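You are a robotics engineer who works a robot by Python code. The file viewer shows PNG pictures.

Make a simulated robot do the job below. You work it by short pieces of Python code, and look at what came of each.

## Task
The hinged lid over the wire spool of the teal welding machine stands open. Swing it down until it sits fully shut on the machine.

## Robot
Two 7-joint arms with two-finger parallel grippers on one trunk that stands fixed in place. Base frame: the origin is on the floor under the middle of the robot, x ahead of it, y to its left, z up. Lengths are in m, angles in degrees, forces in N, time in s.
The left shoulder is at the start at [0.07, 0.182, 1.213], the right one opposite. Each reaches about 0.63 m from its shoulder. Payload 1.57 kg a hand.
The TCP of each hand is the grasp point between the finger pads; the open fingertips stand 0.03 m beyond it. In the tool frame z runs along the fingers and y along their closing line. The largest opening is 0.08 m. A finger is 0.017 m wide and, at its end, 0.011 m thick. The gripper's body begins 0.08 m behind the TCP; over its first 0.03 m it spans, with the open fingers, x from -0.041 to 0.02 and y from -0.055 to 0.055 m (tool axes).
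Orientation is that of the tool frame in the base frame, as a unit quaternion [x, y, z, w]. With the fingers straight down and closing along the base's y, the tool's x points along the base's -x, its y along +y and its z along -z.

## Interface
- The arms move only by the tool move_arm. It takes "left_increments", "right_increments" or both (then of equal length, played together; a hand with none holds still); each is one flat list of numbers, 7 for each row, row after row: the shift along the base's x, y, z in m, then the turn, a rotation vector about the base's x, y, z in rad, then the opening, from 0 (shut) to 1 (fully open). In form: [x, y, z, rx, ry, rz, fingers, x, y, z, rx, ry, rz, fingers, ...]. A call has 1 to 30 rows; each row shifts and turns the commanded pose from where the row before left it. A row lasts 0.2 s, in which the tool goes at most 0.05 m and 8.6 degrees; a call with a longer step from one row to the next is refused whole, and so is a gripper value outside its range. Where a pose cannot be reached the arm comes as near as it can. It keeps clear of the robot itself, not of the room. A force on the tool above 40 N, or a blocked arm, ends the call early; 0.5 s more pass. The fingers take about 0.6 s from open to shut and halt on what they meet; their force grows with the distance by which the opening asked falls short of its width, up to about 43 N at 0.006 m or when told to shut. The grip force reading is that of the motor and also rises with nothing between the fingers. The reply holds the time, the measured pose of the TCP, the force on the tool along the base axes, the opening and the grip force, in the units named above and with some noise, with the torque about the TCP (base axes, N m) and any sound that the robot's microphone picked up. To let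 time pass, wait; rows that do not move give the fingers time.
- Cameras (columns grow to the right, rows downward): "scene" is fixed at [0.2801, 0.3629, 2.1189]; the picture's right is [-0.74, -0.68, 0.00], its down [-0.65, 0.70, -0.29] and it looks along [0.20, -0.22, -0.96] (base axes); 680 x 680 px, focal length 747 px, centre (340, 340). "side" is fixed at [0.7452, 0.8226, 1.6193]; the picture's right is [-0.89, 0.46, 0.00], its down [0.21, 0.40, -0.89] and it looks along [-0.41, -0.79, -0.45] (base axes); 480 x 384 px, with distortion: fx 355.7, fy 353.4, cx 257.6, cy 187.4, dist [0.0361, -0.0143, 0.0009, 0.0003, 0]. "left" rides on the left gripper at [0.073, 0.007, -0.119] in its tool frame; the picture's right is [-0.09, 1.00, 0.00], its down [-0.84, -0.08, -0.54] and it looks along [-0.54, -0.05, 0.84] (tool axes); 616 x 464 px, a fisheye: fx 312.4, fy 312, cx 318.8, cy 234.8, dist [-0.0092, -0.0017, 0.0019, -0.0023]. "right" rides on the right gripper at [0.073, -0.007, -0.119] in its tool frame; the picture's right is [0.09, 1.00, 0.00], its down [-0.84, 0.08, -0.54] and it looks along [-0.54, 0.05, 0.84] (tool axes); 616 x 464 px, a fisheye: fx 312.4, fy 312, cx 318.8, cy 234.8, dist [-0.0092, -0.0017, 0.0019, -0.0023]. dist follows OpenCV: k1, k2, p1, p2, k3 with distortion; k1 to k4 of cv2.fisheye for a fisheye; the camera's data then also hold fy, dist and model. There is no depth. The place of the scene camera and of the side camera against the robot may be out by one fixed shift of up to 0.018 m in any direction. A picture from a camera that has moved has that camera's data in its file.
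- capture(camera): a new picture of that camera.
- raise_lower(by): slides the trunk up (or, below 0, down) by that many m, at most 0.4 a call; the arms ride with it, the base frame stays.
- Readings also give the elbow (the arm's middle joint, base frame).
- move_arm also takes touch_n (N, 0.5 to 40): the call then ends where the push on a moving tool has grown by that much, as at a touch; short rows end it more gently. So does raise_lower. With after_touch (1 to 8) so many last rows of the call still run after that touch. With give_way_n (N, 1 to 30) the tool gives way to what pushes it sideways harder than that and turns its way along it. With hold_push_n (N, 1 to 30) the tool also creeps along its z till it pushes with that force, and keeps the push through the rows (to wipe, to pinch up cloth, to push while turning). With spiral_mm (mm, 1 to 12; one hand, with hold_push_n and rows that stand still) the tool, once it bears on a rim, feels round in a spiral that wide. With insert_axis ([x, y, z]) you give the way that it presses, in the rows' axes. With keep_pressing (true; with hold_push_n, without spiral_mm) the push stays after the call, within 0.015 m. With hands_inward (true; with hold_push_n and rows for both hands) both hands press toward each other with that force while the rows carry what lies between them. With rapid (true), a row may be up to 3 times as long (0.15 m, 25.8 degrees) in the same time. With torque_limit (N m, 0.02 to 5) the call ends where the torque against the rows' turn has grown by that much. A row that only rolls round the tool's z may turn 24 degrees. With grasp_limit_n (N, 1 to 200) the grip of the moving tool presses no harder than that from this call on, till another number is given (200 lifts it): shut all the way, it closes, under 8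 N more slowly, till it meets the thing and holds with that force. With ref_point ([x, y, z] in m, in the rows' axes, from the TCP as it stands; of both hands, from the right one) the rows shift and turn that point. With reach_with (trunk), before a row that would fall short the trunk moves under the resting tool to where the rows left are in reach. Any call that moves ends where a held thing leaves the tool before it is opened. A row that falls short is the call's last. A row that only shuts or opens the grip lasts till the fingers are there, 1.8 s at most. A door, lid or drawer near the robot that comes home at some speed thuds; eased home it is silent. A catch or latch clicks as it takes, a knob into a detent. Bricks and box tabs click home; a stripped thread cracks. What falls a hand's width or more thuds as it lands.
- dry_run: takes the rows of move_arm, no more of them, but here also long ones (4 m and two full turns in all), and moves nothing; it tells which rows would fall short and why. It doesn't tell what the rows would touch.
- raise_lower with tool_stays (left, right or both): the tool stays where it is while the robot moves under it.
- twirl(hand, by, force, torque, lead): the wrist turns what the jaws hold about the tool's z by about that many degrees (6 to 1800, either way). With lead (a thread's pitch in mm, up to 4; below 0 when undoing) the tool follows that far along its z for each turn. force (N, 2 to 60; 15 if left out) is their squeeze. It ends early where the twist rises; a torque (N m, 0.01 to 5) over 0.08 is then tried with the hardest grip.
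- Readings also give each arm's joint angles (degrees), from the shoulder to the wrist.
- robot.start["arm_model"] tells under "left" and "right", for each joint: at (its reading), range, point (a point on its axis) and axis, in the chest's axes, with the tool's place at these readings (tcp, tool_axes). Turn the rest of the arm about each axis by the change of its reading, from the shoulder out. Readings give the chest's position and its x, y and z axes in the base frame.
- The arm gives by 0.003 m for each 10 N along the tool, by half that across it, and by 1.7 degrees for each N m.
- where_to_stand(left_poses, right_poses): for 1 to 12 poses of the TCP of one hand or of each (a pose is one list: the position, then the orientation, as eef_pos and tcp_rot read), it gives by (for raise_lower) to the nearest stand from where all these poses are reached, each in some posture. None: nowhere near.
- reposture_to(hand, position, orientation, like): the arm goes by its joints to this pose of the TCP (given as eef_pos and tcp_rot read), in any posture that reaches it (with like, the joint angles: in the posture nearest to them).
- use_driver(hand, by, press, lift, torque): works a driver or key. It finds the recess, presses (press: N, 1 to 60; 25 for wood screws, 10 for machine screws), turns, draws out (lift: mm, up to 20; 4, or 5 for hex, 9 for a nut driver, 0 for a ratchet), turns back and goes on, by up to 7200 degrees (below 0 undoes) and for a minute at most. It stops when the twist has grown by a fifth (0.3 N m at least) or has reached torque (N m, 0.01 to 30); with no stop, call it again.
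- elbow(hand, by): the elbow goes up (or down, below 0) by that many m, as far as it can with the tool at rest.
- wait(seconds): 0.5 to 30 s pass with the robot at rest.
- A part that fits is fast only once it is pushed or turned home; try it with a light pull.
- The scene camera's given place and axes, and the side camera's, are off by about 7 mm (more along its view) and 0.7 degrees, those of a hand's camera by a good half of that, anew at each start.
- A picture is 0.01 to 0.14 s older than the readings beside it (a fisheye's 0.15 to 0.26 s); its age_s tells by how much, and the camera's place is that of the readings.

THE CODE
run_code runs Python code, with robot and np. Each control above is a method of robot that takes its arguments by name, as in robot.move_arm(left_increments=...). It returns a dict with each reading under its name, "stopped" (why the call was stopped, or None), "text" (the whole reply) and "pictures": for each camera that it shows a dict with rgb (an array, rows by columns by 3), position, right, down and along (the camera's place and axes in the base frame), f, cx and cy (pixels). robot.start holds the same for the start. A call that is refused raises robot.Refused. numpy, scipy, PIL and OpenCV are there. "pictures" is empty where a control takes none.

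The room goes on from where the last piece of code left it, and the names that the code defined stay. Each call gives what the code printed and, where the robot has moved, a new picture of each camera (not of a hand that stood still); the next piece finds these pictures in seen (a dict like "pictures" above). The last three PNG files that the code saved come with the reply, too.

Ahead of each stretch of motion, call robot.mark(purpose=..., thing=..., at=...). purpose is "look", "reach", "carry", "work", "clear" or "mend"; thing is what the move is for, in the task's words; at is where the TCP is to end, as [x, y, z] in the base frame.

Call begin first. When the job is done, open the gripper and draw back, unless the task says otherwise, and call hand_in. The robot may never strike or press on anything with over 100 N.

Request:
begin()

```text
The code runs in /workdir/runs/start0.
time: 0.0
left_eef_pos: [0.3373, 0.1825, 1.2957]
left_tcp_rot: [0.0, 1.0, -0.001, 0.0]
left_contact_force: [-0.8, -0.1, 0.3]
left_moment: [0.0, 0.0, -0.02]
left_width: 0.0803
left_finger_force: 0.0
left_joint angles: [157.5, 17.9, -138.9, 54.5, -31.0, 115.1, -158.5]
left_elbow: [0.1682, 0.2341, 1.4044]
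right_eef_pos: [0.3362, -0.1834, 1.2964]
right_tcp_rot: [0.002, 1.0, 0.001, 0.001]
right_contact_force: [0.2, 0.3, -0.1]
right_moment: [-0.03, 0.01, -0.03]
right_width: 0.08
right_finger_force: 0.1
right_joint angles: [157.7, 17.6, -139.7, 54.2, -30.5, 115.1, -158.9]
right_elbow: [0.1648, -0.2328, 1.4032]
trunk travel left (down, up): [-0.85, 0.09]
chest position: [0.0018, 0.0002, 1.2127]
chest axes: [[1.0, 0.0, -0.0023], [0.0, 1.0, 0.0], [0.0023, 0.0, 1.0]]
at 0 s; pictures: scene, right, left, side
```

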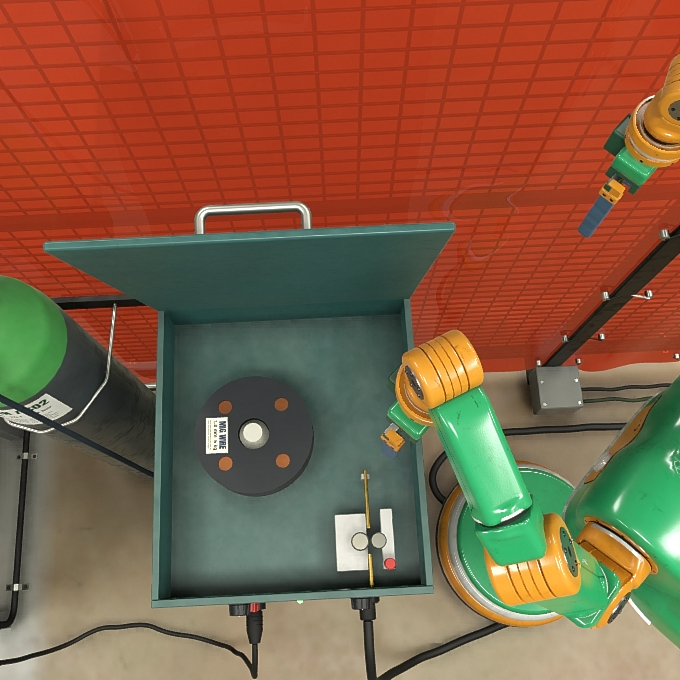

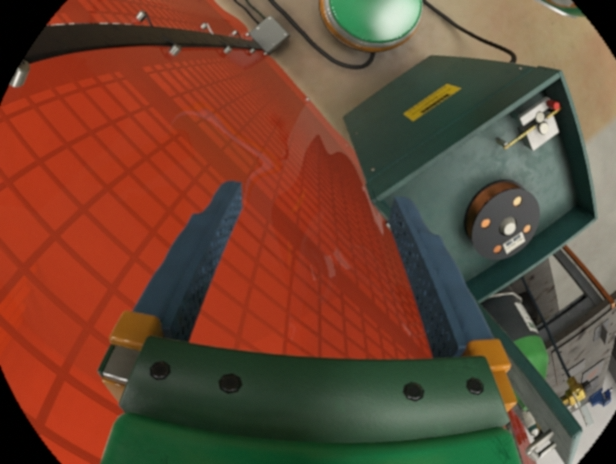

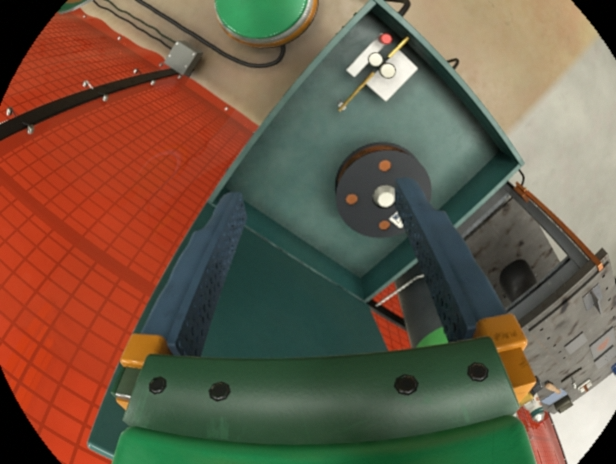

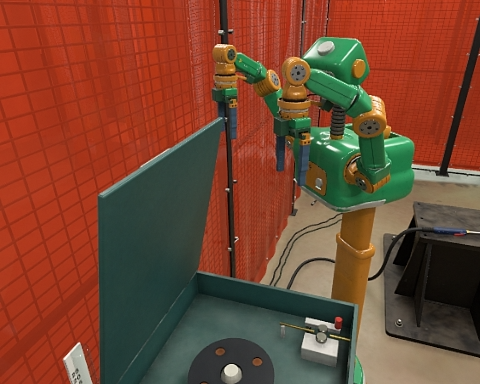

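```python
from PIL import Image
import cv2, json
P=robot.start['pictures']
for k,v in P.items():
    print(k,{a:(b if a!='rgb' else b.shape) for a,b in v.items()})
print(robot.start['arm_model'])
def up(img,name,s=2,box=None):
    im=Image.fromarray(img)
    if box: im=im.crop(box)
    im.resize((int(im.width*s),int(im.height*s)),Image.BICUBIC).save(name)
up(P['scene']['rgb'],'a.png',2)
up(P['side']['rgb'],'b.png',3)
up(P['left']['rgb'],'c.png',2)
```

```text
scene {'position': array([0.2801, 0.3629, 2.1189]), 'right': array([-0.7374, -0.6754,  0.    ]), 'down': array([-0.6457,  0.7049, -0.2936]), 'along': array([ 0.1983, -0.2165, -0.9559]), 'f': 747.0, 'cx': 340.0, 'cy': 340.0, 'age_s': 0.033, 'rgb': (680, 680, 3)}
right {'position': array([ 0.2635, -0.1891,  1.4156]), 'right': array([-0.0885,  0.996 ,  0.0022]), 'down': array([0.8363, 0.0732, 0.5433]), 'along': array([ 0.541 ,  0.0499, -0.8395]), 'f': 312.4, 'cx': 318.8, 'cy': 234.8, 'fy': 312.0, 'dist': array([-0.0092, -0.0017,  0.0019, -0.0023]), 'model': 'fisheye', 'age_s': 0.226, 'rgb': (464, 616, 3)}
left {'position': array([0.2635, 0.1898, 1.4138]), 'right': array([ 0.0915,  0.9958, -0.0013]), 'down': array([ 0.8364, -0.0762,  0.5428]), 'along': array([ 0.5404, -0.0509, -0.8399]), 'f': 312.4, 'cx': 318.8, 'cy': 234.8, 'fy': 312.0, 'dist': array([-0.0092, -0.0017,  0.0019, -0.0023]), 'model': 'fisheye', 'age_s': 0.167, 'rgb': (464, 616, 3)}
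side {'position': array([0.7452, 0.8226, 1.6193]), 'right': array([-0.8866,  0.4625,  0.    ]), 'down': array([ 0.2065,  0.3958, -0.8948]), 'along': array([-0.4139, -0.7933, -0.4464]), 'f': 355.7, 'cx': 257.6, 'cy': 187.4, 'fy': 353.4, 'dist': array([ 0.0361, -0.0143,  0.0009,  0.0003,  0.    ]), 'model': 'radial', 'age_s': 0.033, 'rgb': (384, 480, 3)}
{'left': {'at': [157.49, 17.92, -138.88, 54.54, -31.05, 115.13, -158.5], 'range': [[-66.0, 170.0], [-23.0, 147.0], [-147.0, 147.0], [2.0, 144.0], [-164.0, 164.0], [-115.0, 115.0], [-172.0, 172.0]], 'point': [[0.0672, 0.1298, 0.0], [0.0672, 0.182, 0.0], [0.091, 0.2022, 0.0576], [0.1636, 0.2352, 0.1899], [0.2144, 0.2276, 0.2349], [0.3296, 0.1822, 0.2938], [0.3299, 0.1821, 0.2388]], 'axis': [[0.0, -1.0, 0.0], [-0.9247, 0.0, 0.3807], [-0.3622, -0.3077, -0.8799], [0.5198, 0.7168, -0.4647], [-0.8403, 0.3311, -0.4293], [0.366, 0.9306, 0.0013], [-0.0053, 0.0006, 1.0]], 'slides': [False, False, False, False, False, False, False], 'tcp': [0.3307, 0.182, 0.0838], 'tool_axes': [[-1.0, -0.0006, -0.0053], [-0.0006, 1.0, -0.0007], [0.0053, -0.0006, -1.0]]}, 'right': {'at': [157.68, 17.62, -139.7, 54.16, -30.51, 115.13, -158.9], 'range': [[-66.0, 170.0], [-23.0, 147.0], [-147.0, 147.0], [2.0, 144.0], [-164.0, 164.0], [-115.0, 115.0], [-172.0, 172.0]], 'point': [[0.0672, -0.1298, 0.0], [0.0672, -0.1821, 0.0], [0.0908, -0.2019, 0.0578], [0.1633, -0.2344, 0.1903], [0.214, -0.2271, 0.2355], [0.3296, -0.1829, 0.2945], [0.3299, -0.1828, 0.2395]], 'axis': [[0.0, -1.0, 0.0], [0.926, 0.0, -0.3776], [0.3599, -0.3027, 0.8825], [-0.5118, 0.7269, 0.458], [0.8431, 0.3225, 0.4303], [-0.3571, 0.9341, -0.0003], [0.0059, 0.0019, -1.0]], 'slides': [False, False, False, False, False, False, False], 'tcp': [0.3308, -0.1825, 0.0845], 'tool_axes': [[-1.0, 0.003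, -0.0059], [0.003, 1.0, 0.002], [0.0059, 0.0019, -1.0]]}}
at 0 s; pictures: a.png, b.png, c.png
```

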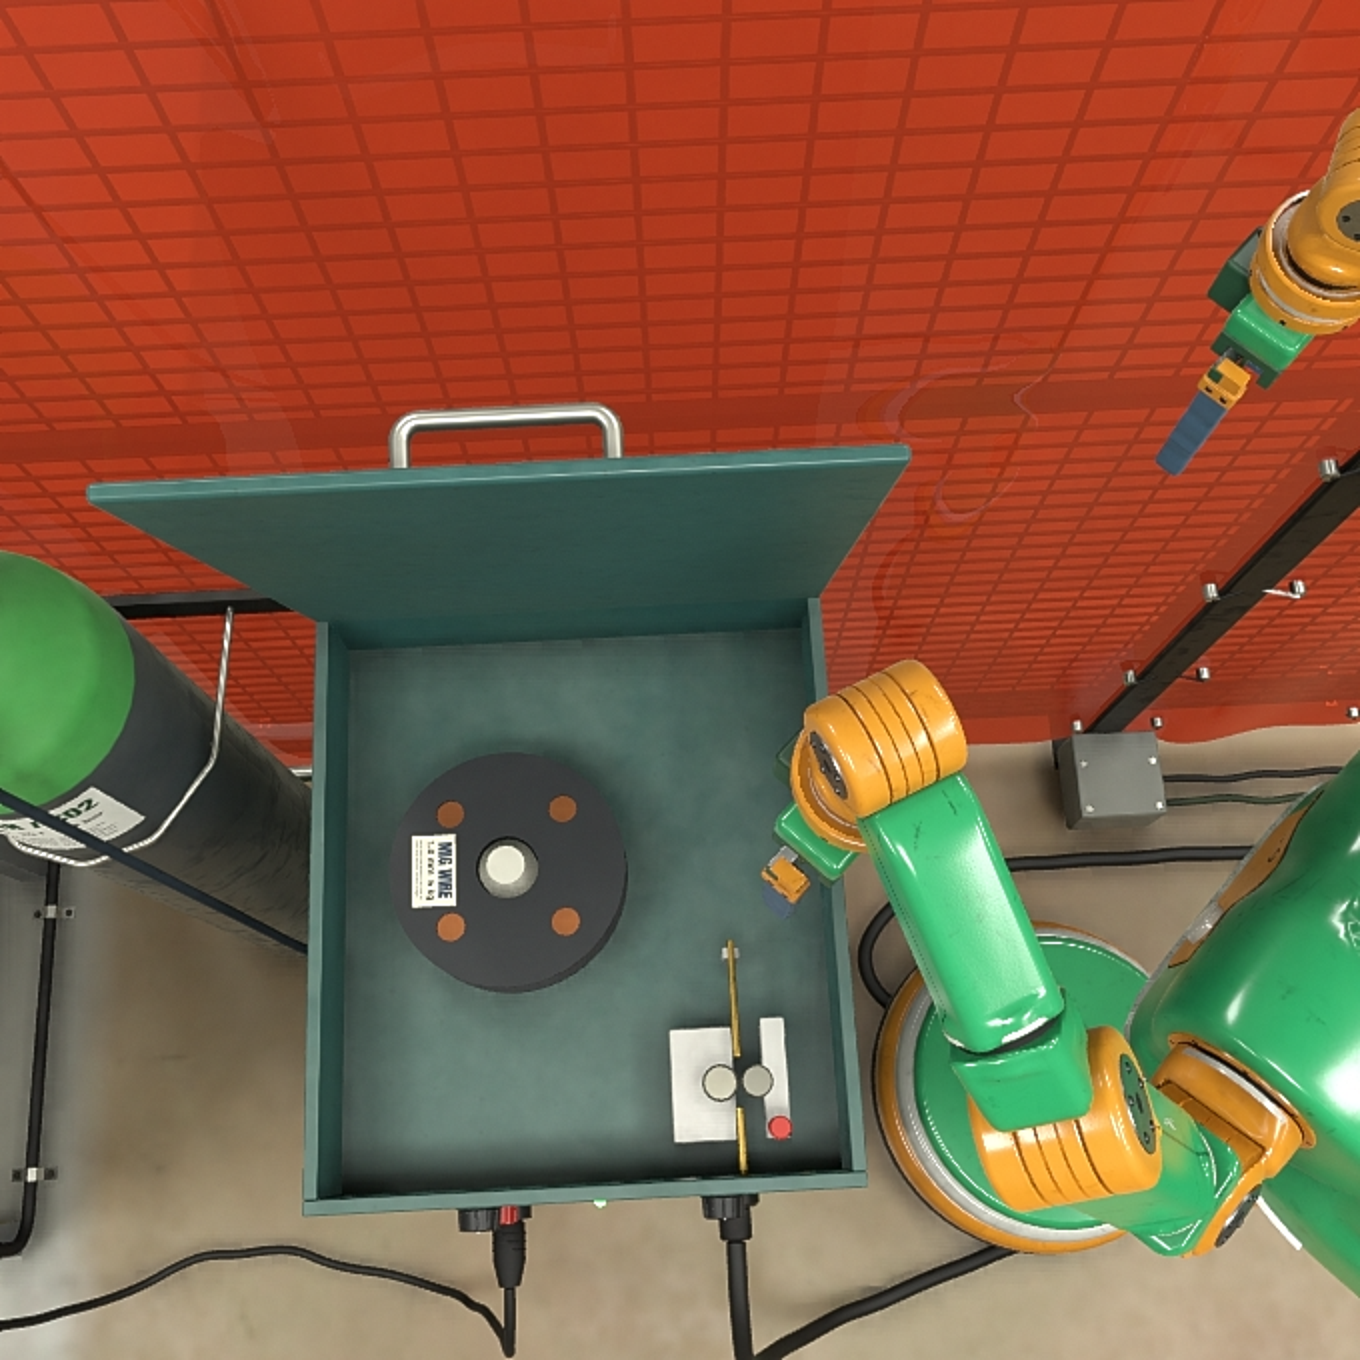

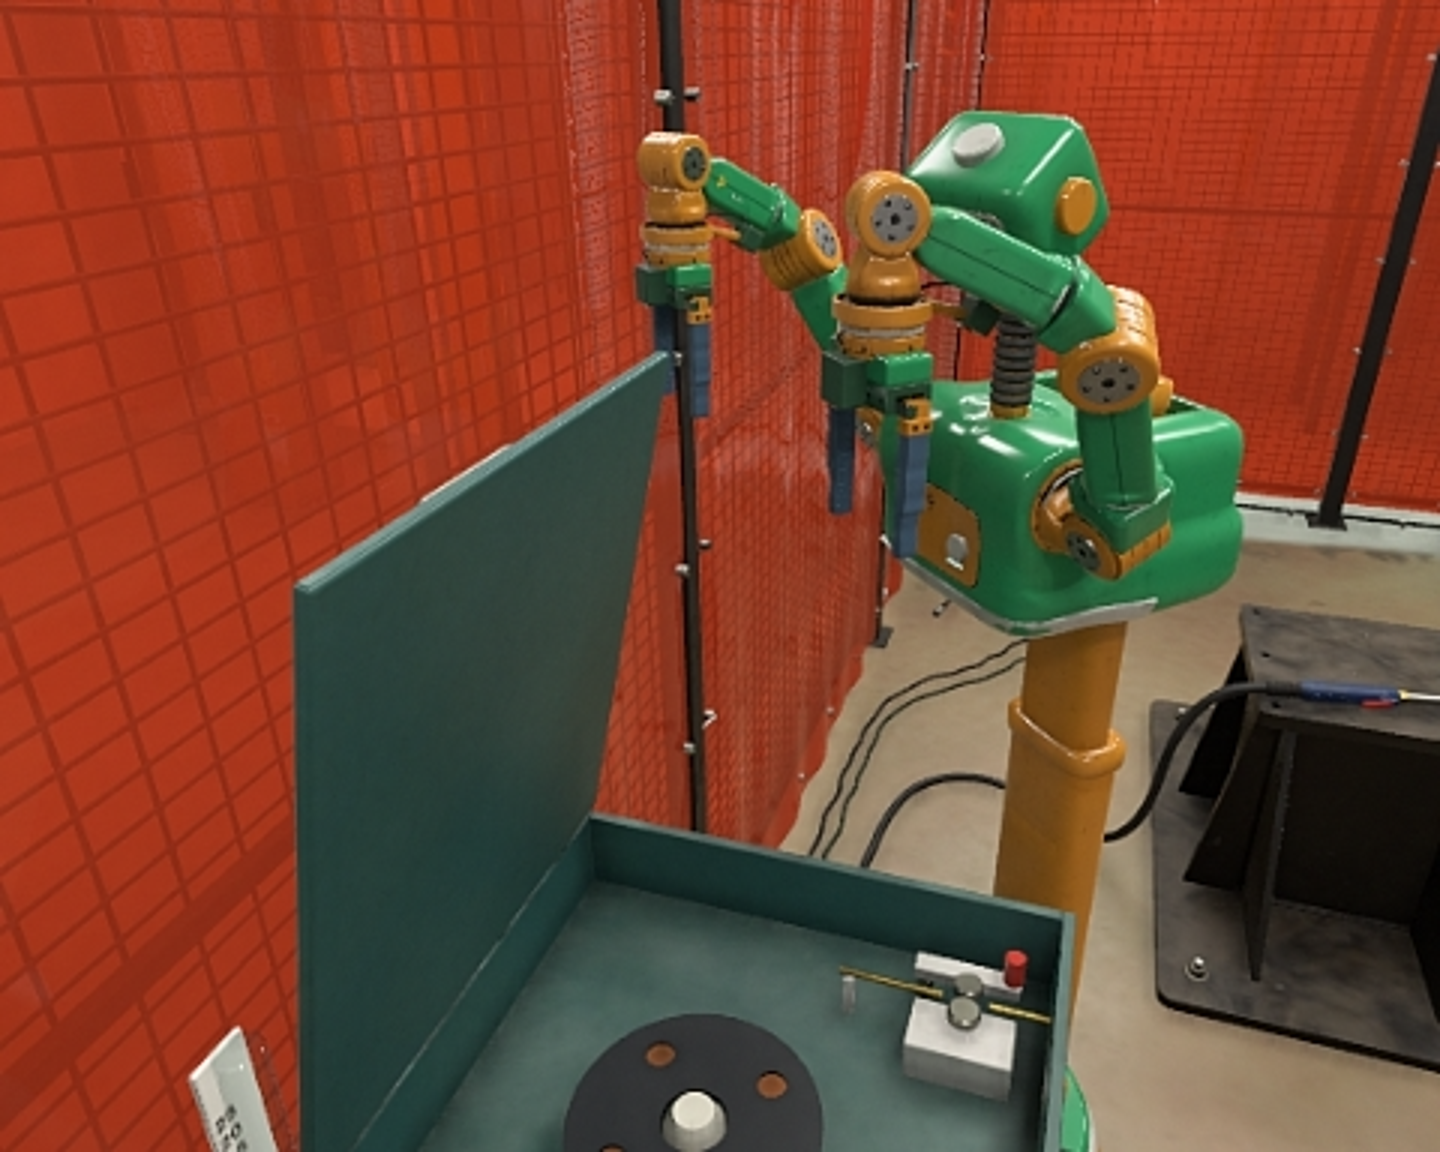

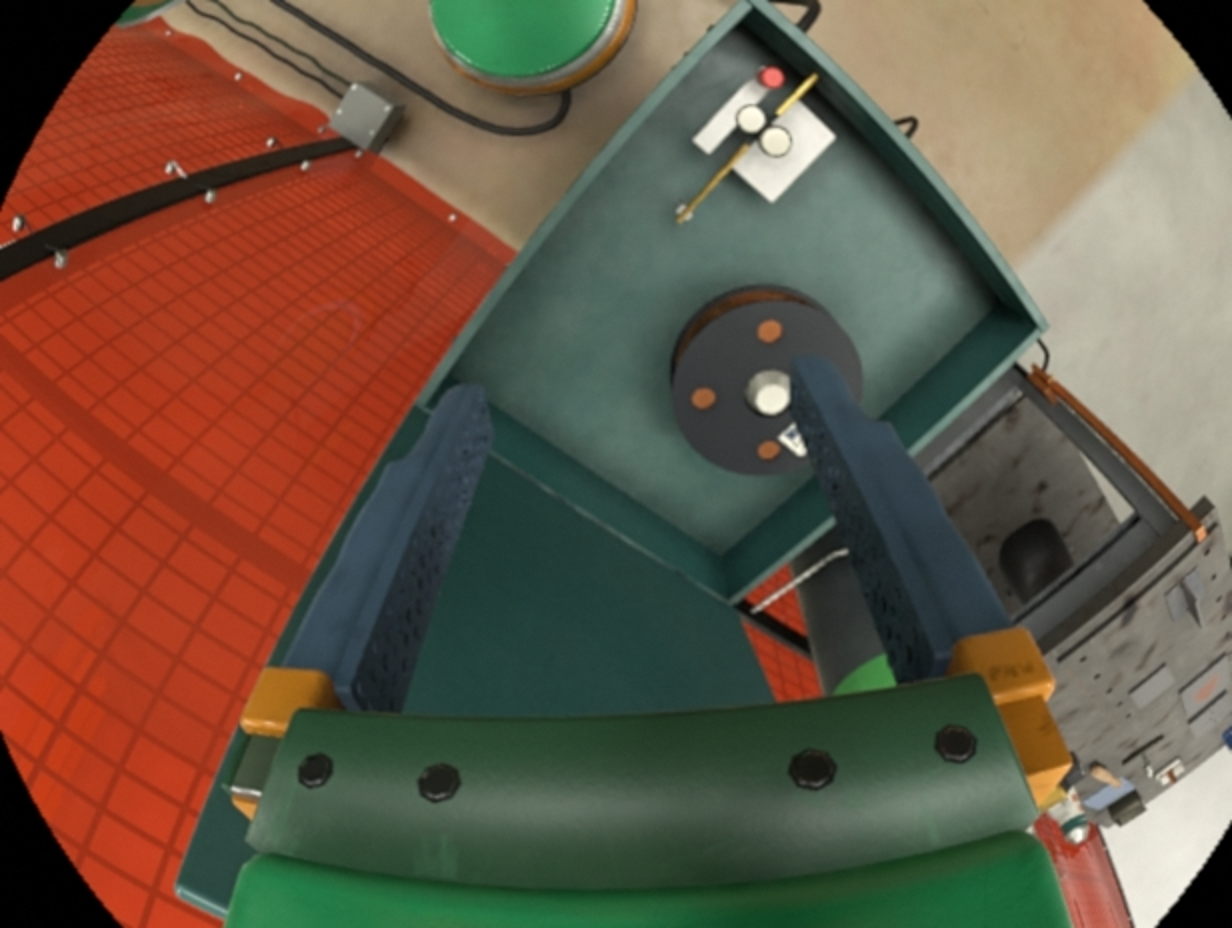

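```python
def ray(c,u,v):
    fy=c.get('fy',c['f'])
    K=np.array([[c['f'],0,c['cx']],[0,fy,c['cy']],[0,0,1]])
    p=np.array([[[u,v]]],float)
    if c.get('model')=='fisheye': x,y=cv2.fisheye.undistortPoints(p,K,np.array(c['dist']))[0,0]
    elif 'dist' in c: x,y=cv2.undistortPoints(p,K,np.array(c['dist']))[0,0]
    else: x,y=(u-c['cx'])/c['f'],(v-c['cy'])/fy
    d=x*np.array(c['right'])+y*np.array(c['down'])+np.array(c['along'])
    return np.array(c['position']),d/np.linalg.norm(d)
def proj(c,X):
    X=np.atleast_2d(X)-c['position']
    p=np.stack([X@c['right'],X@c['down'],X@c['along']],1)
    fy=c.get('fy',c['f'])
    if c.get('model')=='fisheye':
        r=np.hypot(p[:,0],p[:,1]); th=np.arctan2(r,p[:,2]); k=c['dist']
        td=th*(1+k[0]*th**2+k[1]*th**4+k[2]*th**6+k[3]*th**8)
        return np.stack([c['cx']+c['f']*td*p[:,0]/r,c['cy']+fy*td*p[:,1]/r],1)
    K=np.array([[c['f'],0,c['cx']],[0,fy,c['cy']],[0,0,1]])
    return cv2.projectPoints(p,np.zeros(3),np.zeros(3),K,np.array(c.get('dist',np.zeros(5))))[0][:,0]
def tri(obs):
    A=np.zeros((3,3));b=np.zeros(3);R=[]
    for c,u,v in obs:
        o,d=ray(c,u,v);M=np.eye(3)-np.outer(d,d);A+=M;b+=M@o;R.append((o,M))
    X=np.linalg.solve(A,b)
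    return X.round(4),[round(float(np.linalg.norm(M@(X-o))),4) for o,M in R]
S,D,L,Rr=P['scene'],P['side'],P['left'],P['right']
print('lid top near',tri([(S,910/2,455/2),(D,668/3,354/3),(L,178/2,890/2)]))
print('lid top far',tri([(S,89/2,497/2),(D,303/3,591/3)]))
print('hinge near',tri([(S,820/2,598/2),(D,592/3,813/3),(L,418/2,405/2)]))
print('hinge far',tri([(S,317/2,623/2),(L,733/2,605/2)]))
print('front near',tri([(S,866/2,1186/2),(D,1075/3,912/3)]))
print('front far',tri([(S,303/2,1215/2),(L,1048/2,328/2),(Rr,595,217)]))
up(Rr['rgb'],'a.png',4,(316,30,616,464))
up(S['rgb'],'b.png',6,(180,180,330,260))
up(D['rgb'],'c.png',6,(80,100,250,230))
```

```text
lid top near (array([0.4273, 0.0237, 1.3835]), [0.0046, 0.0023, 0.0047])
lid top far (array([0.7345, 0.3343, 1.3857]), [0.0007, 0.0007])
hinge near (array([ 0.5027, -0.053 ,  0.8828]), [0.0068, 0.0024, 0.0062])
hinge far (array([0.8063, 0.2568, 0.8853]), [0.0027, 0.0027])
front near (array([0.149 , 0.2896, 0.8799]), [0.0009, 0.0009])
front far (array([0.4738, 0.6036, 0.8722]), [0.0138, 0.0018, 0.0147])
at 0 s; pictures: a.png, b.png, c.png
```

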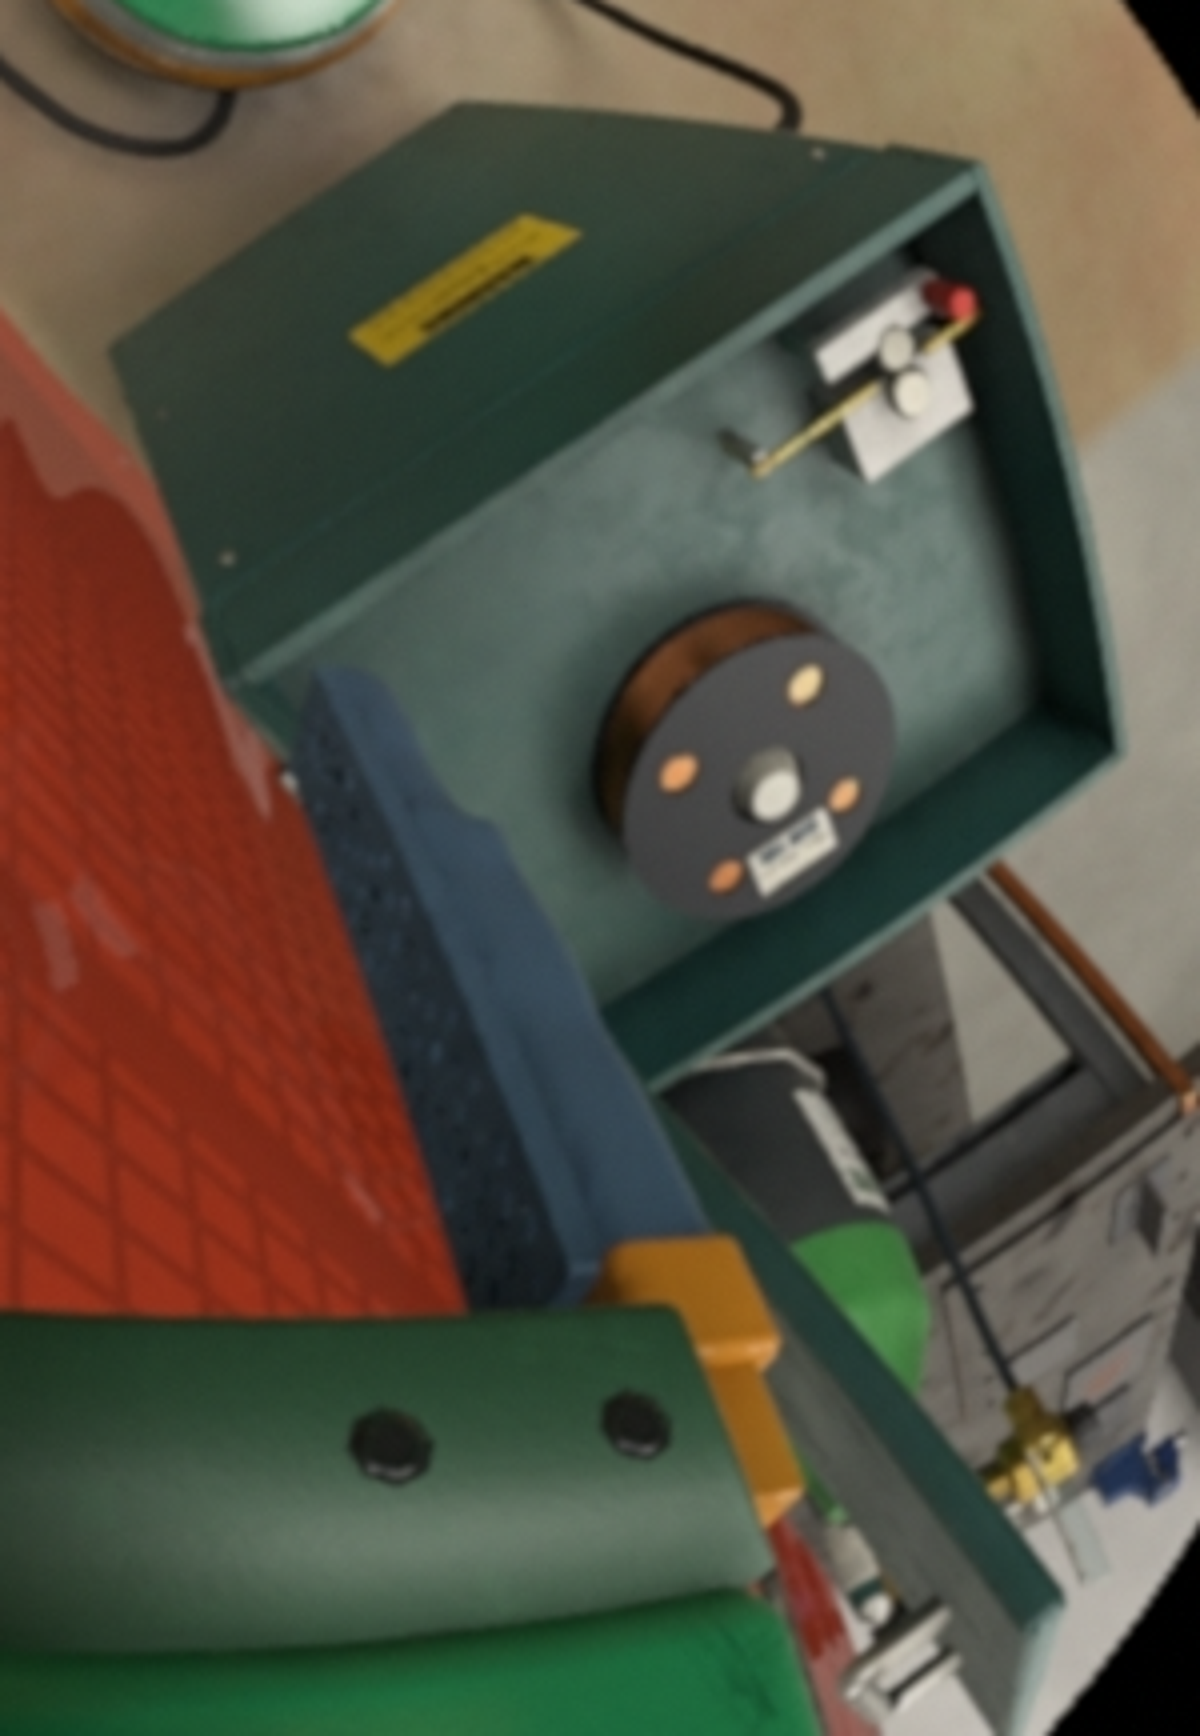

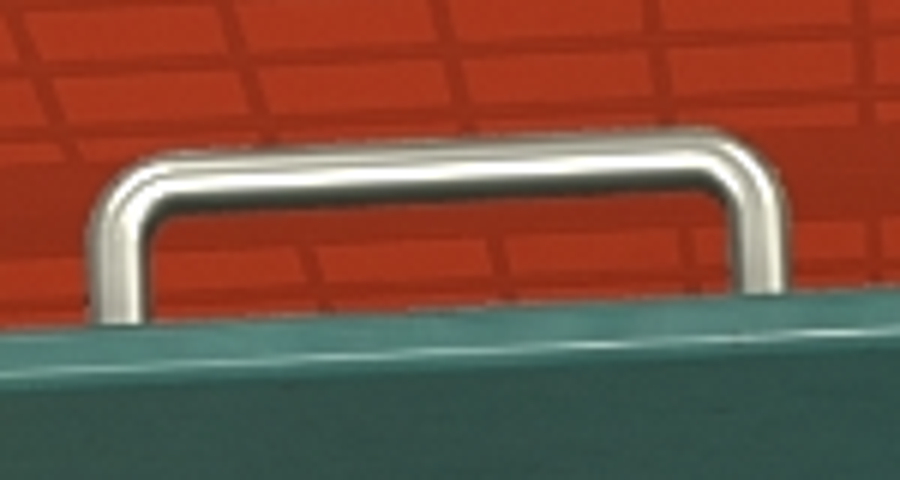

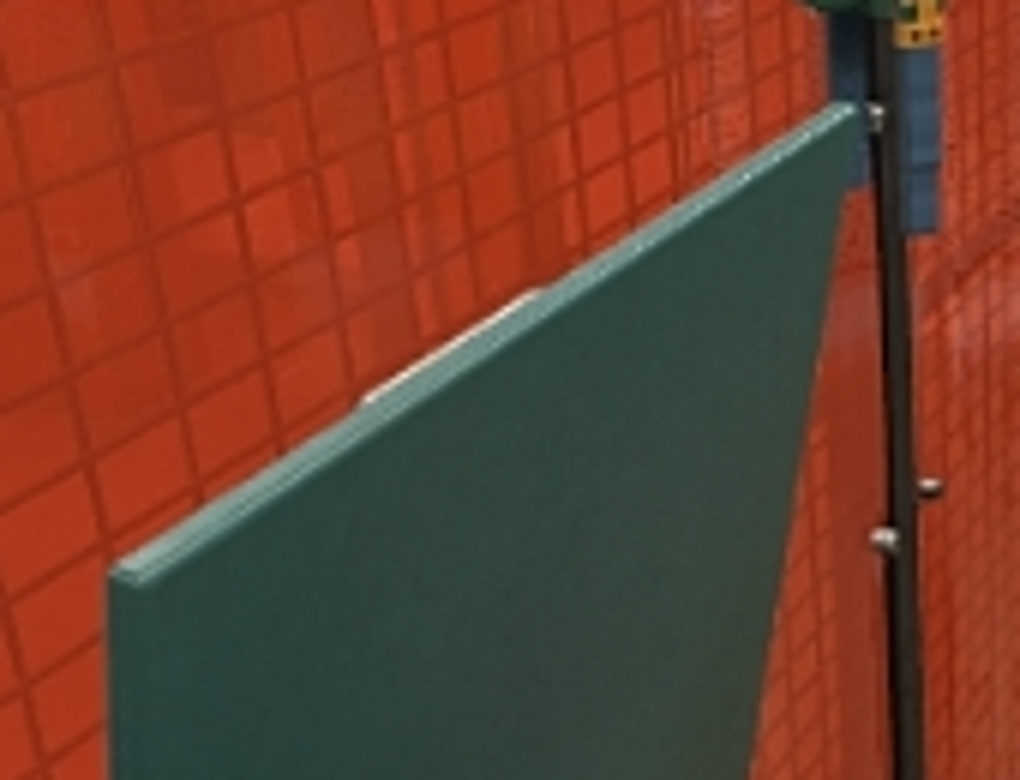

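```python
from PIL import ImageDraw
def tiles(items,name,h=16,s=10,cols=4,gain=1.0):
    n=len(items);W=2*h*s;rows=(n+cols-1)//cols
    out=Image.new('RGB',(cols*(W+6),rows*(W+6)),'white')
    for i,(lab,c,u,v) in enumerate(items):
        im=Image.fromarray(np.clip(c['rgb'].astype(float)*gain,0,255).astype(np.uint8)).crop((u-h,v-h,u+h,v+h)).resize((W,W),Image.BICUBIC)
        d=ImageDraw.Draw(im);d.text((2,2),f'{lab} {u},{v}',fill='yellow')
        for k in range(-15,16,5):
            for m in range(-15,16,5):
                x=W/2+k*s;y=W/2+m*s;r=2 if (k==0 and m==0) else 0.6
                d.ellipse((x-r,y-r,x+r,y+r),fill='yellow')
        out.paste(im,((i%cols)*(W+6),(i//cols)*(W+6)))
    out.save(name)
tiles([('S topnear',S,453,227),('S topfar',S,46,247),('S hingenear',S,409,299),('S hingefar',S,159,311),('S frontnear',S,432,592),('S frontfar',S,152,607),('S rtip',S,585,232),('S ltip',S,389,450),
('D topnear',D,222,119),('D topfar',D,101,196),('D hingenear',D,197,271),('D frontnear',D,357,304),('D ltip1',D,280,170),('D ltip2',D,301,185),('D rtip',D,233,138),('D red',D,338,319)],'a.png',gain=1.4)
tiles([('L topnear',L,90,445),('L hingenear',L,210,203),('L hingefar',L,367,302),('L frontfar',L,523,164),('L frontnear',L,376,5),('L red',L,386,38),
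('R topnear',Rr,577,433),('R hingenear',Rr,373,201),('R frontnear',Rr,561,71),('R frontfar',Rr,596,218),('R hingefar',Rr,480,303),('R red',Rr,556,105)],'b.png',gain=1.6)
```

```text
at 0 s; pictures: a.png, b.png
```

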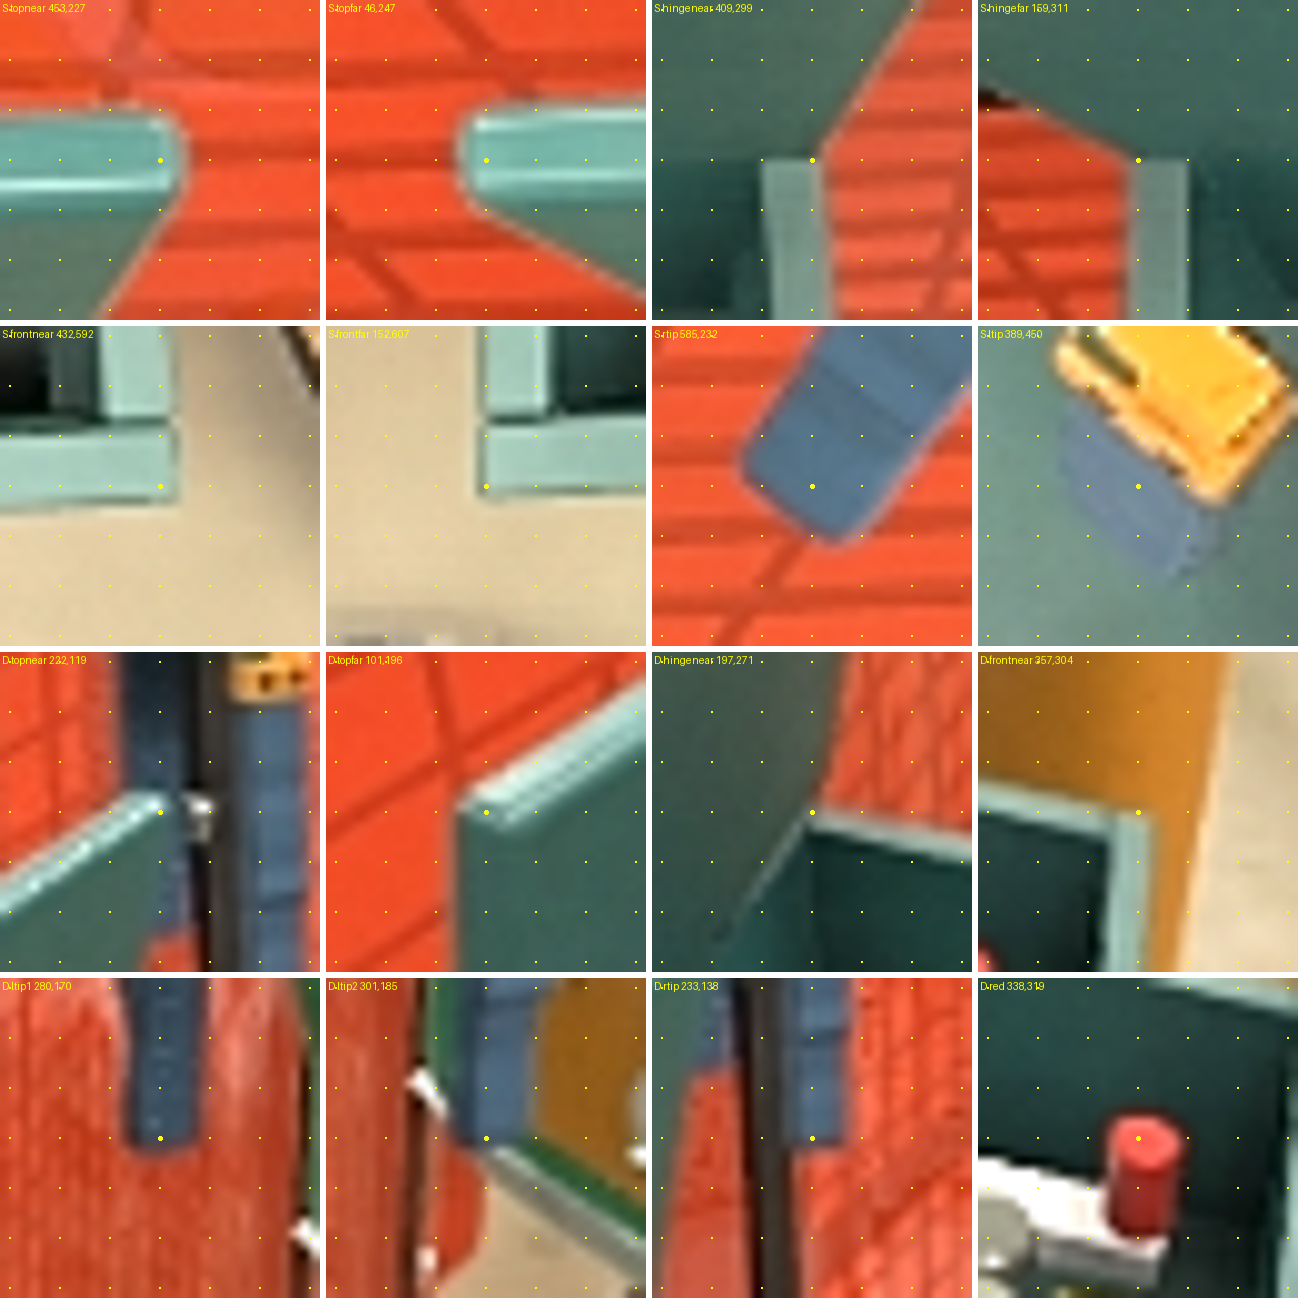

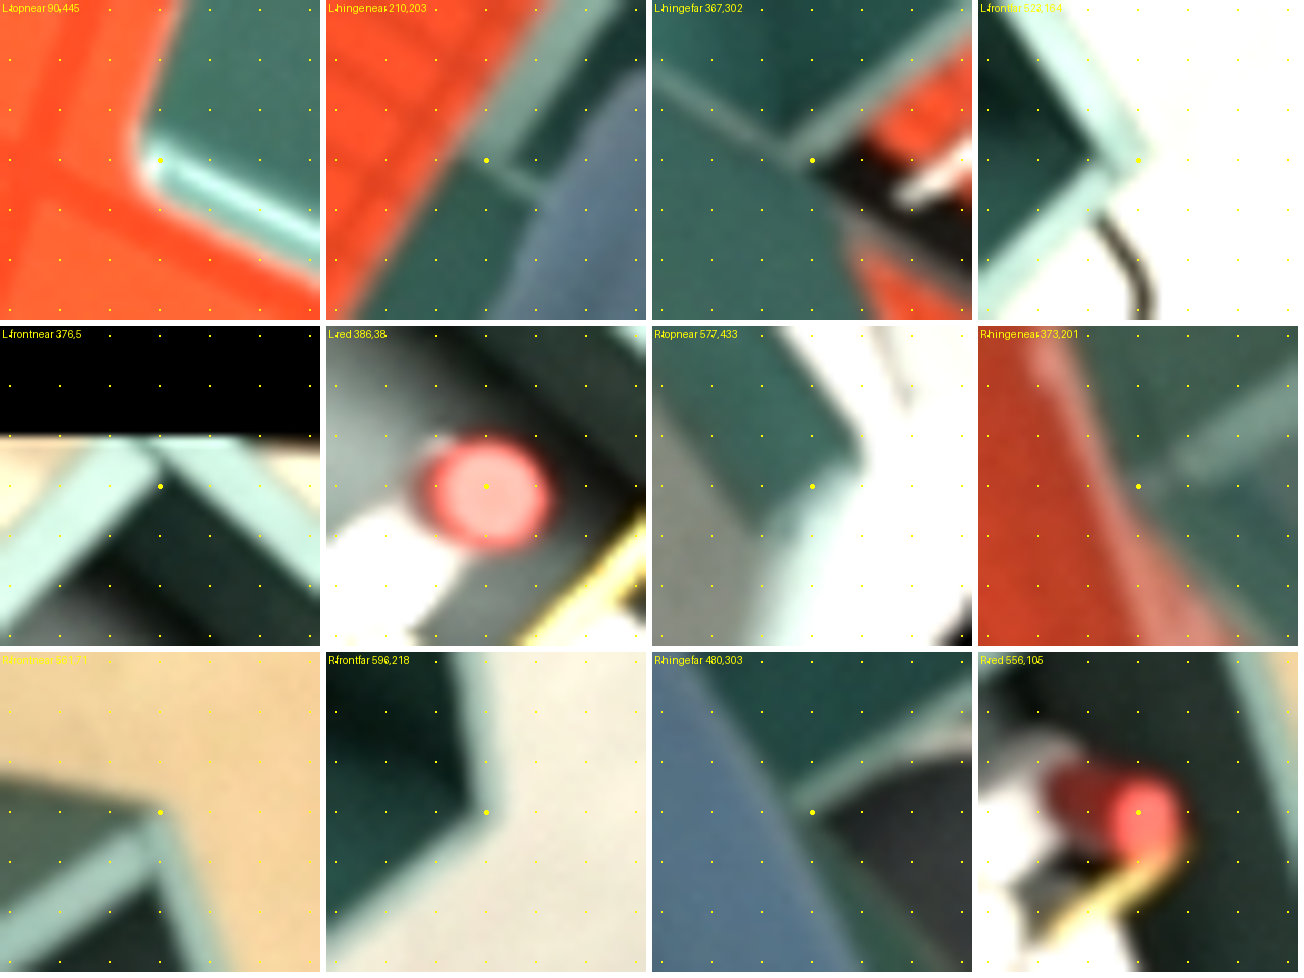

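```python
from scipy.optimize import least_squares
from scipy.spatial.transform import Rotation as Rot
cams={'S':S,'D':D,'L':L,'R':Rr}
obs=[('S','tni',455.8,231),('S','tno',455.8,222.3),('S','tfi',43.3,251.7),('S','tfo',43,241.8),('S','hn',410,298.8),('S','hf',158,311.2),('S','fn',433.8,593.2),('S','ff',151.3,607.8),('S','red',390,564),('S','hub',253,432.3),('S','rt+',583,233),
('D','tni',223.2,118.3),('D','tfi',102.8,198),('D','tfo',98,195),('D','hn',197.6,270.4),('D','fn',358.5,304.2),('D','lt-',280.2,171),('D','lt+',301.5,185.5),('D','rt+',233.3,138.8),('D','red',338.5,319.3),('D','hub',231,369.7),
('L','tni',87,441.5),('L','tno',88,448),('L','hn',207.3,202),('L','hf',366.3,303.3),('L','ff',525,163.7),('L','red',386.7,38.8),('L','hub',386,199),
('R','tni',583,430),('R','tno',572,439),('R','hn',372.5,200),('R','fn',561.7,70),('R','ff',598,219),('R','red',556.5,105.8),('R','hub',316+775/4,30+793/4)]
UP=np.array([0,0,1.])
def model(p):
    O=p[:3];yaw,W,Lb,th,Ll,T=p[3:9]
    a=np.array([np.cos(yaw),np.sin(yaw),0]);f=np.array([-np.sin(yaw),np.cos(yaw),0])
    r=np.cos(th)*f+np.sin(th)*UP;n=-np.sin(th)*f+np.cos(th)*UP
    lt=np.array([0.3373,0.1825,1.2657]);rt=np.array([0.3362,-0.1834,1.2664]);y=np.array([0,0.0455,0])
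    return dict(hn=O,hf=O+W*a,fn=O+Lb*f,ff=O+Lb*f+W*a,tni=O+Ll*r,tno=O+Ll*r+T*n,tfi=O+Ll*r+W*a,tfo=O+Ll*r+T*n+W*a,red=p[9:12],hub=p[12:15],**{'lt-':lt-y,'lt+':lt+y,'rt+':rt+y})
def adj(c,q):
    c=dict(c);Rm=Rot.from_rotvec(q[3:]).as_matrix()
    c['position']=c['position']+q[:3]
    for k in('right','down','along'):c[k]=Rm@c[k]
    return c
def res(p):
    M=model(p);cs={k:adj(cams[k],p[15+6*i:21+6*i]) for i,k in enumerate('SDLR')}
    e=[(proj(cs[k],M[n])[0]-[u,v])/0.8 for k,n,u,v in obs]
    pr=[p[15+6*i:21+6*i]/np.array([s]*3+[np.radians(t)]*3) for i,(s,t) in enumerate([(.007,.6),(.007,.6),(.003,.35),(.003,.35)])]
    return np.concatenate(e+pr)
p0=np.r_[0.503,-0.053,0.883,np.radians(45.4),0.436,0.493,np.radians(78),0.51,0.012,0.23,0.28,0.87,0.5,0.3,0.87,np.zeros(24)]
sol=least_squares(res,p0,x_scale=0.01);p=sol.x
sd=np.sqrt(np.diag(np.linalg.inv(sol.jac.T@sol.jac)))
print(p[:15].round(4),np.degrees(p[[3,6]]));print(sd[:9].round(4));print(p[15:].reshape(4,6).round(4))
for o,e in zip(obs,sol.fun[:2*len(obs)].reshape(-1,2)): print(o[:2],(e*.8).round(1),end='; ')
# fence
print()
print('grey box',tri([(S,1120/2,775/2),(L,362/2,115/2),(Rr,267,35)]))
O=p[:3].copy();yaw=p[3];A=np.array([np.cos(yaw),np.sin(yaw),0]);F=np.array([-np.sin(yaw),np.cos(yaw),0])
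def loc(X): X=np.array(X)-O;return np.array([X@A,X@F,X[2]]).round(3)
def onz(c,u,v,z): o,d=ray(c,u,v);return o+d*(z-o[2])/d[2]
for uv in[(500,371),(600,370),(670,362),(535,378)]: print(loc(onz(S,*uv,0.0)))
print(loc(robot.start['right_eef_pos']),loc(robot.start['left_eef_pos']))
print(robot.start.keys())
```

```text
[ 0.5111 -0.0595  0.8827  0.7866  0.4412  0.4914  1.349   0.512   0.0102
  0.2422  0.301   0.8777  0.5521  0.2951  0.8635] [45.070222   77.29441032]
[0.0016 0.0017 0.0027 0.0033 0.002  0.0023 0.0036 0.0027 0.0006]
[[ 0.003  -0.0023 -0.0066 -0.0005 -0.0101 -0.0049]
 [ 0.0117 -0.0017 -0.0052 -0.0057  0.0018 -0.0015]
 [-0.0006 -0.0029  0.0012  0.0017 -0.0076 -0.0032]
 [-0.0028  0.0007  0.0011 -0.0044  0.0035  0.0082]]
('S', 'tni') [-0.1  0.4]; ('S', 'tno') [-0.7 -0.2]; ('S', 'tfi') [ 0.3 -0.3]; ('S', 'tfo') [0.4 0.3]; ('S', 'hn') [-0.5 -0.8]; ('S', 'hf') [ 0.1 -0.8]; ('S', 'fn') [ 0.3 -0.1]; ('S', 'ff') [-0.6  0.3]; ('S', 'red') [-0.   0.3]; ('S', 'hub') [0.3 0.6]; ('S', 'rt+') [0.2 0. ]; ('D', 'tni') [ 0.7 -0.2]; ('D', 'tfi') [ 0.6 -0.1]; ('D', 'tfo') [-1.   0.5]; ('D', 'hn') [-0.2 -0.3]; ('D', 'fn') [-0.2  0.1]; ('D', 'lt-') [-0.2 -0. ]; ('D', 'lt+') [-0.7 -0.3]; ('D', 'rt+') [0.9 0.4]; ('D', 'red') [ 0.2 -0.2]; ('D', 'hub') [0.1 0. ]; ('L', 'tni') [1.1 1.1]; ('L', 'tno') [-1.4 -1.2]; ('L', 'hn') [ 0.  -0.3]; ('L', 'hf') [ 0.6 -0. ]; ('L', 'ff') [-0.2 -0.1]; ('L', 'red') [-0.1  0.2]; ('L', 'hub') [-0.1  0.5]; ('R', 'tni') [-0.2  0.1]; ('R', 'tno') [0.4 0.3]; ('R', 'hn') [ 1.1 -0.6]; ('R', 'fn') [-0.7 -0.4]; ('R', 'ff') [-0.  -0.3]; ('R', 'red') [-0.2  0.1]; ('R', 'hub') [-0.4  0.4]; 
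grey box (array([ 0.1665, -0.4053,  0.0781]), [0.0138, 0.0073, 0.0162])
[-0.357 -0.072 -0.883]
[-0.651 -0.062 -0.883]
[-0.86  -0.077 -0.883]
[-0.457 -0.047 -0.883]
[-0.211  0.036  0.414] [0.049 0.294 0.413]
dict_keys(['stopped', 'text', 'time', 'left_eef_pos', 'left_tcp_rot', 'left_contact_force', 'left_moment', 'left_width', 'left_finger_force', 'left_joint angles', 'left_elbow', 'right_eef_pos', 'right_tcp_rot', 'right_contact_force', 'right_moment', 'right_width', 'right_finger_force', 'right_joint angles', 'right_elbow', 'trunk travel left (down, up)', 'chest position', 'chest axes', 'pictures', 'arm_model'])
at 0 s; pictures: none, as the robot has not moved
```

```python
cs={k:adj(cams[k],p[15+6*i:21+6*i]) for i,k in enumerate('SDLR')}
for nm,ob in [('clip1',[('S',665,233.5),('D',677/3,358/3)]),('clip1b',[('S',665,233.5),('D',682/3,570/3),('L',30,129)]),('clip2',[('S',606,295),('D',690/3,748/3),('L',105,98)]),('clip3',[('S',565.5,338.5),('L',152.5,82.5)]),('chest',[('S',565,512),('D',1015/3,632/3)]),('chestbtn',[('S',597,468),('D',957/3,548/3)])]:
    X,e=tri([(cs[k],u,v) for k,u,v in ob]);print(nm,X,loc(X),e)
T=0.012
def lidpose(th,r,psi,tau,w,ain=0.03,gap=0.0):
    th,psi,tau=np.radians([th,psi,tau])
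    rh=np.cos(th)*F+np.sin(th)*UP;n=-np.sin(th)*F+np.cos(th)*UP
    C=O+ain*A+r*rh+(T+gap)*n
    d=np.cos(psi)*A+np.sin(psi)*rh
    z=np.cos(tau)*d-np.sin(tau)*n;y=-(np.sin(tau)*d+np.cos(tau)*n);x=np.cross(y,z)
    Rm=np.stack([x,y,z],1)
    return C-Rm@np.array([0,-w/2,0.03]),Rot.from_matrix(Rm),w
def rows(p0,R0,poses):
    out=[]
    for pp,R,w in poses:
        out+=list(pp-p0)+list((R*R0.inv()).as_rotvec())+[min(1,w/0.08)];p0,R0=pp,R
    return [float(x) for x in out]
def chk(rw):
    m=np.array(rw).reshape(-1,7);return len(m),np.linalg.norm(m[:,:3],axis=1).max().round(3),np.degrees(np.linalg.norm(m[:,3:6],axis=1).max()).round(1)
st=robot.start
pr,Rr0=np.array(st['right_eef_pos']),Rot.from_quat(st['right_tcp_rot'])
for r in(0.36,0.40,0.44):
  for pe,te in((15,55),(30,55),(30,45)):
    ps=[lidpose(77.3,r,-20,10,0.04,gap=0.01)]
    for th in np.linspace(70,0,8):
        ps.append(lidpose(th,r,np.interp(th,[0,77],[pe,-20]),np.interp(th,[15,45,77],[te,20,10]),np.interp(th,[15,45],[.08,.04])))
    print(r,pe,te,robot.dry_run(right_increments=rows(pr,Rr0,ps))['text'])
print(robot.dry_run(left_increments=[-0.085,0.17,0,0,0,0,1])['text'])
```

```text
clip1 [ 0.2936 -0.2078  1.2966] [-0.259  0.049  0.414] [0.0376, 0.0376]
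clip1b [ 0.2509 -0.4192  0.9454] [-0.438 -0.07   0.063] [0.0014, 0.0013, 0.0022]
clip2 [ 0.2519 -0.4205  0.641 ] [-0.439 -0.071 -0.242] [0.0035, 0.0015, 0.0025]
clip3 [ 0.2513 -0.445   0.2897] [-0.456 -0.088 -0.593] [0.0024, 0.0024]
chest [0.1145 0.1049 1.0783] [-0.164  0.397  0.196] [0.0054, 0.0054]
chestbtn [0.1358 0.0445 1.1495] [-0.191  0.339  0.267] [0.0042, 0.0042]
0.36 15 55 right hand would fall short: row 9 (row 9: joint 2, 7 at its end (1 is at the shoulder); short by 0.01 m and 2.0 degrees; another posture of the arm reaches the last pose; with reach_with the robot looks for a place from which the rows are in reach)
0.36 30 55 right hand would fall short: row 9 (row 9: joint 2, 7 at its end (1 is at the shoulder); short by 0.008 m and 2.0 degrees; another posture of the arm reaches the last pose; with reach_with the robot looks for a place from which the rows are in reach)
0.36 30 45 right hand would fall short: row 6, 9 (row 6: joint 5, 7 at its end (1 is at the shoulder); short by 0.012 m and 2.0 degrees; another posture of the arm reaches the last pose; with reach_with the robot looks for a place from which the rows are in reach)
0.4 15 55 right hand would fall short: row 9 (row 9: joint 2, 7 at its end (1 is at the shoulder); short by 0.058 m and 9.0 degrees; another posture of the arm reaches the last pose; with reach_with the robot looks for a place from which the rows are in reach)
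0.4 30 55 right hand would fall short: row 9 (row 9: joint 2, 7 at its end (1 is at the shoulder); short by 0.049 m and 9.0 degrees; another posture of the arm reaches the last pose; with reach_with the robot looks for a place from which the rows are in reach)
0.4 30 45 right hand would fall short: row 9 (row 9: joint 5, 7 at its end (1 is at the shoulder); short by 0.023 m and 4.0 degrees; another posture of the arm reaches the last pose; with reach_with the robot looks for a place from which the rows are in reach)
0.44 15 55 right hand would fall short: row 8, 9 (row 8: joint 2, 7 at its end (1 is at the shoulder); short by 0.031 m and 6.0 degrees; no clear posture reaches the last pose from here; it does with the tool turned by [6.0, 11.0, 9.0] degrees about the base axes; with reach_with the robot looks for a place from which the rows are in reach)
0.44 30 55 right hand would fall short: row 8, 9 (row 8: joint 2, 7 at its end (1 is at the shoulder); short by 0.016 m and 3.0 degrees; the last pose is in reach with the trunk moved by -0.05 m; with reach_with the robot looks for a place from which the rows are in reach)
0.44 30 45 right hand would fall short: row 9 (row 9: joint 2, 7 at its end (1 is at the shoulder); short by 0.044 m and 7.0 degrees; another posture of the arm reaches the last pose; with reach_with the robot looks for a place from which the rows are in reach)
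left hand would fall short: row 1 (row 1: the arm would meet the robot's body; short by 0.159 m and 0.0 degrees; another posture of the arm reaches the last pose; with reach_with the robot looks for a place from which the rows are in reach)
at 0 s; pictures: scene, side
```

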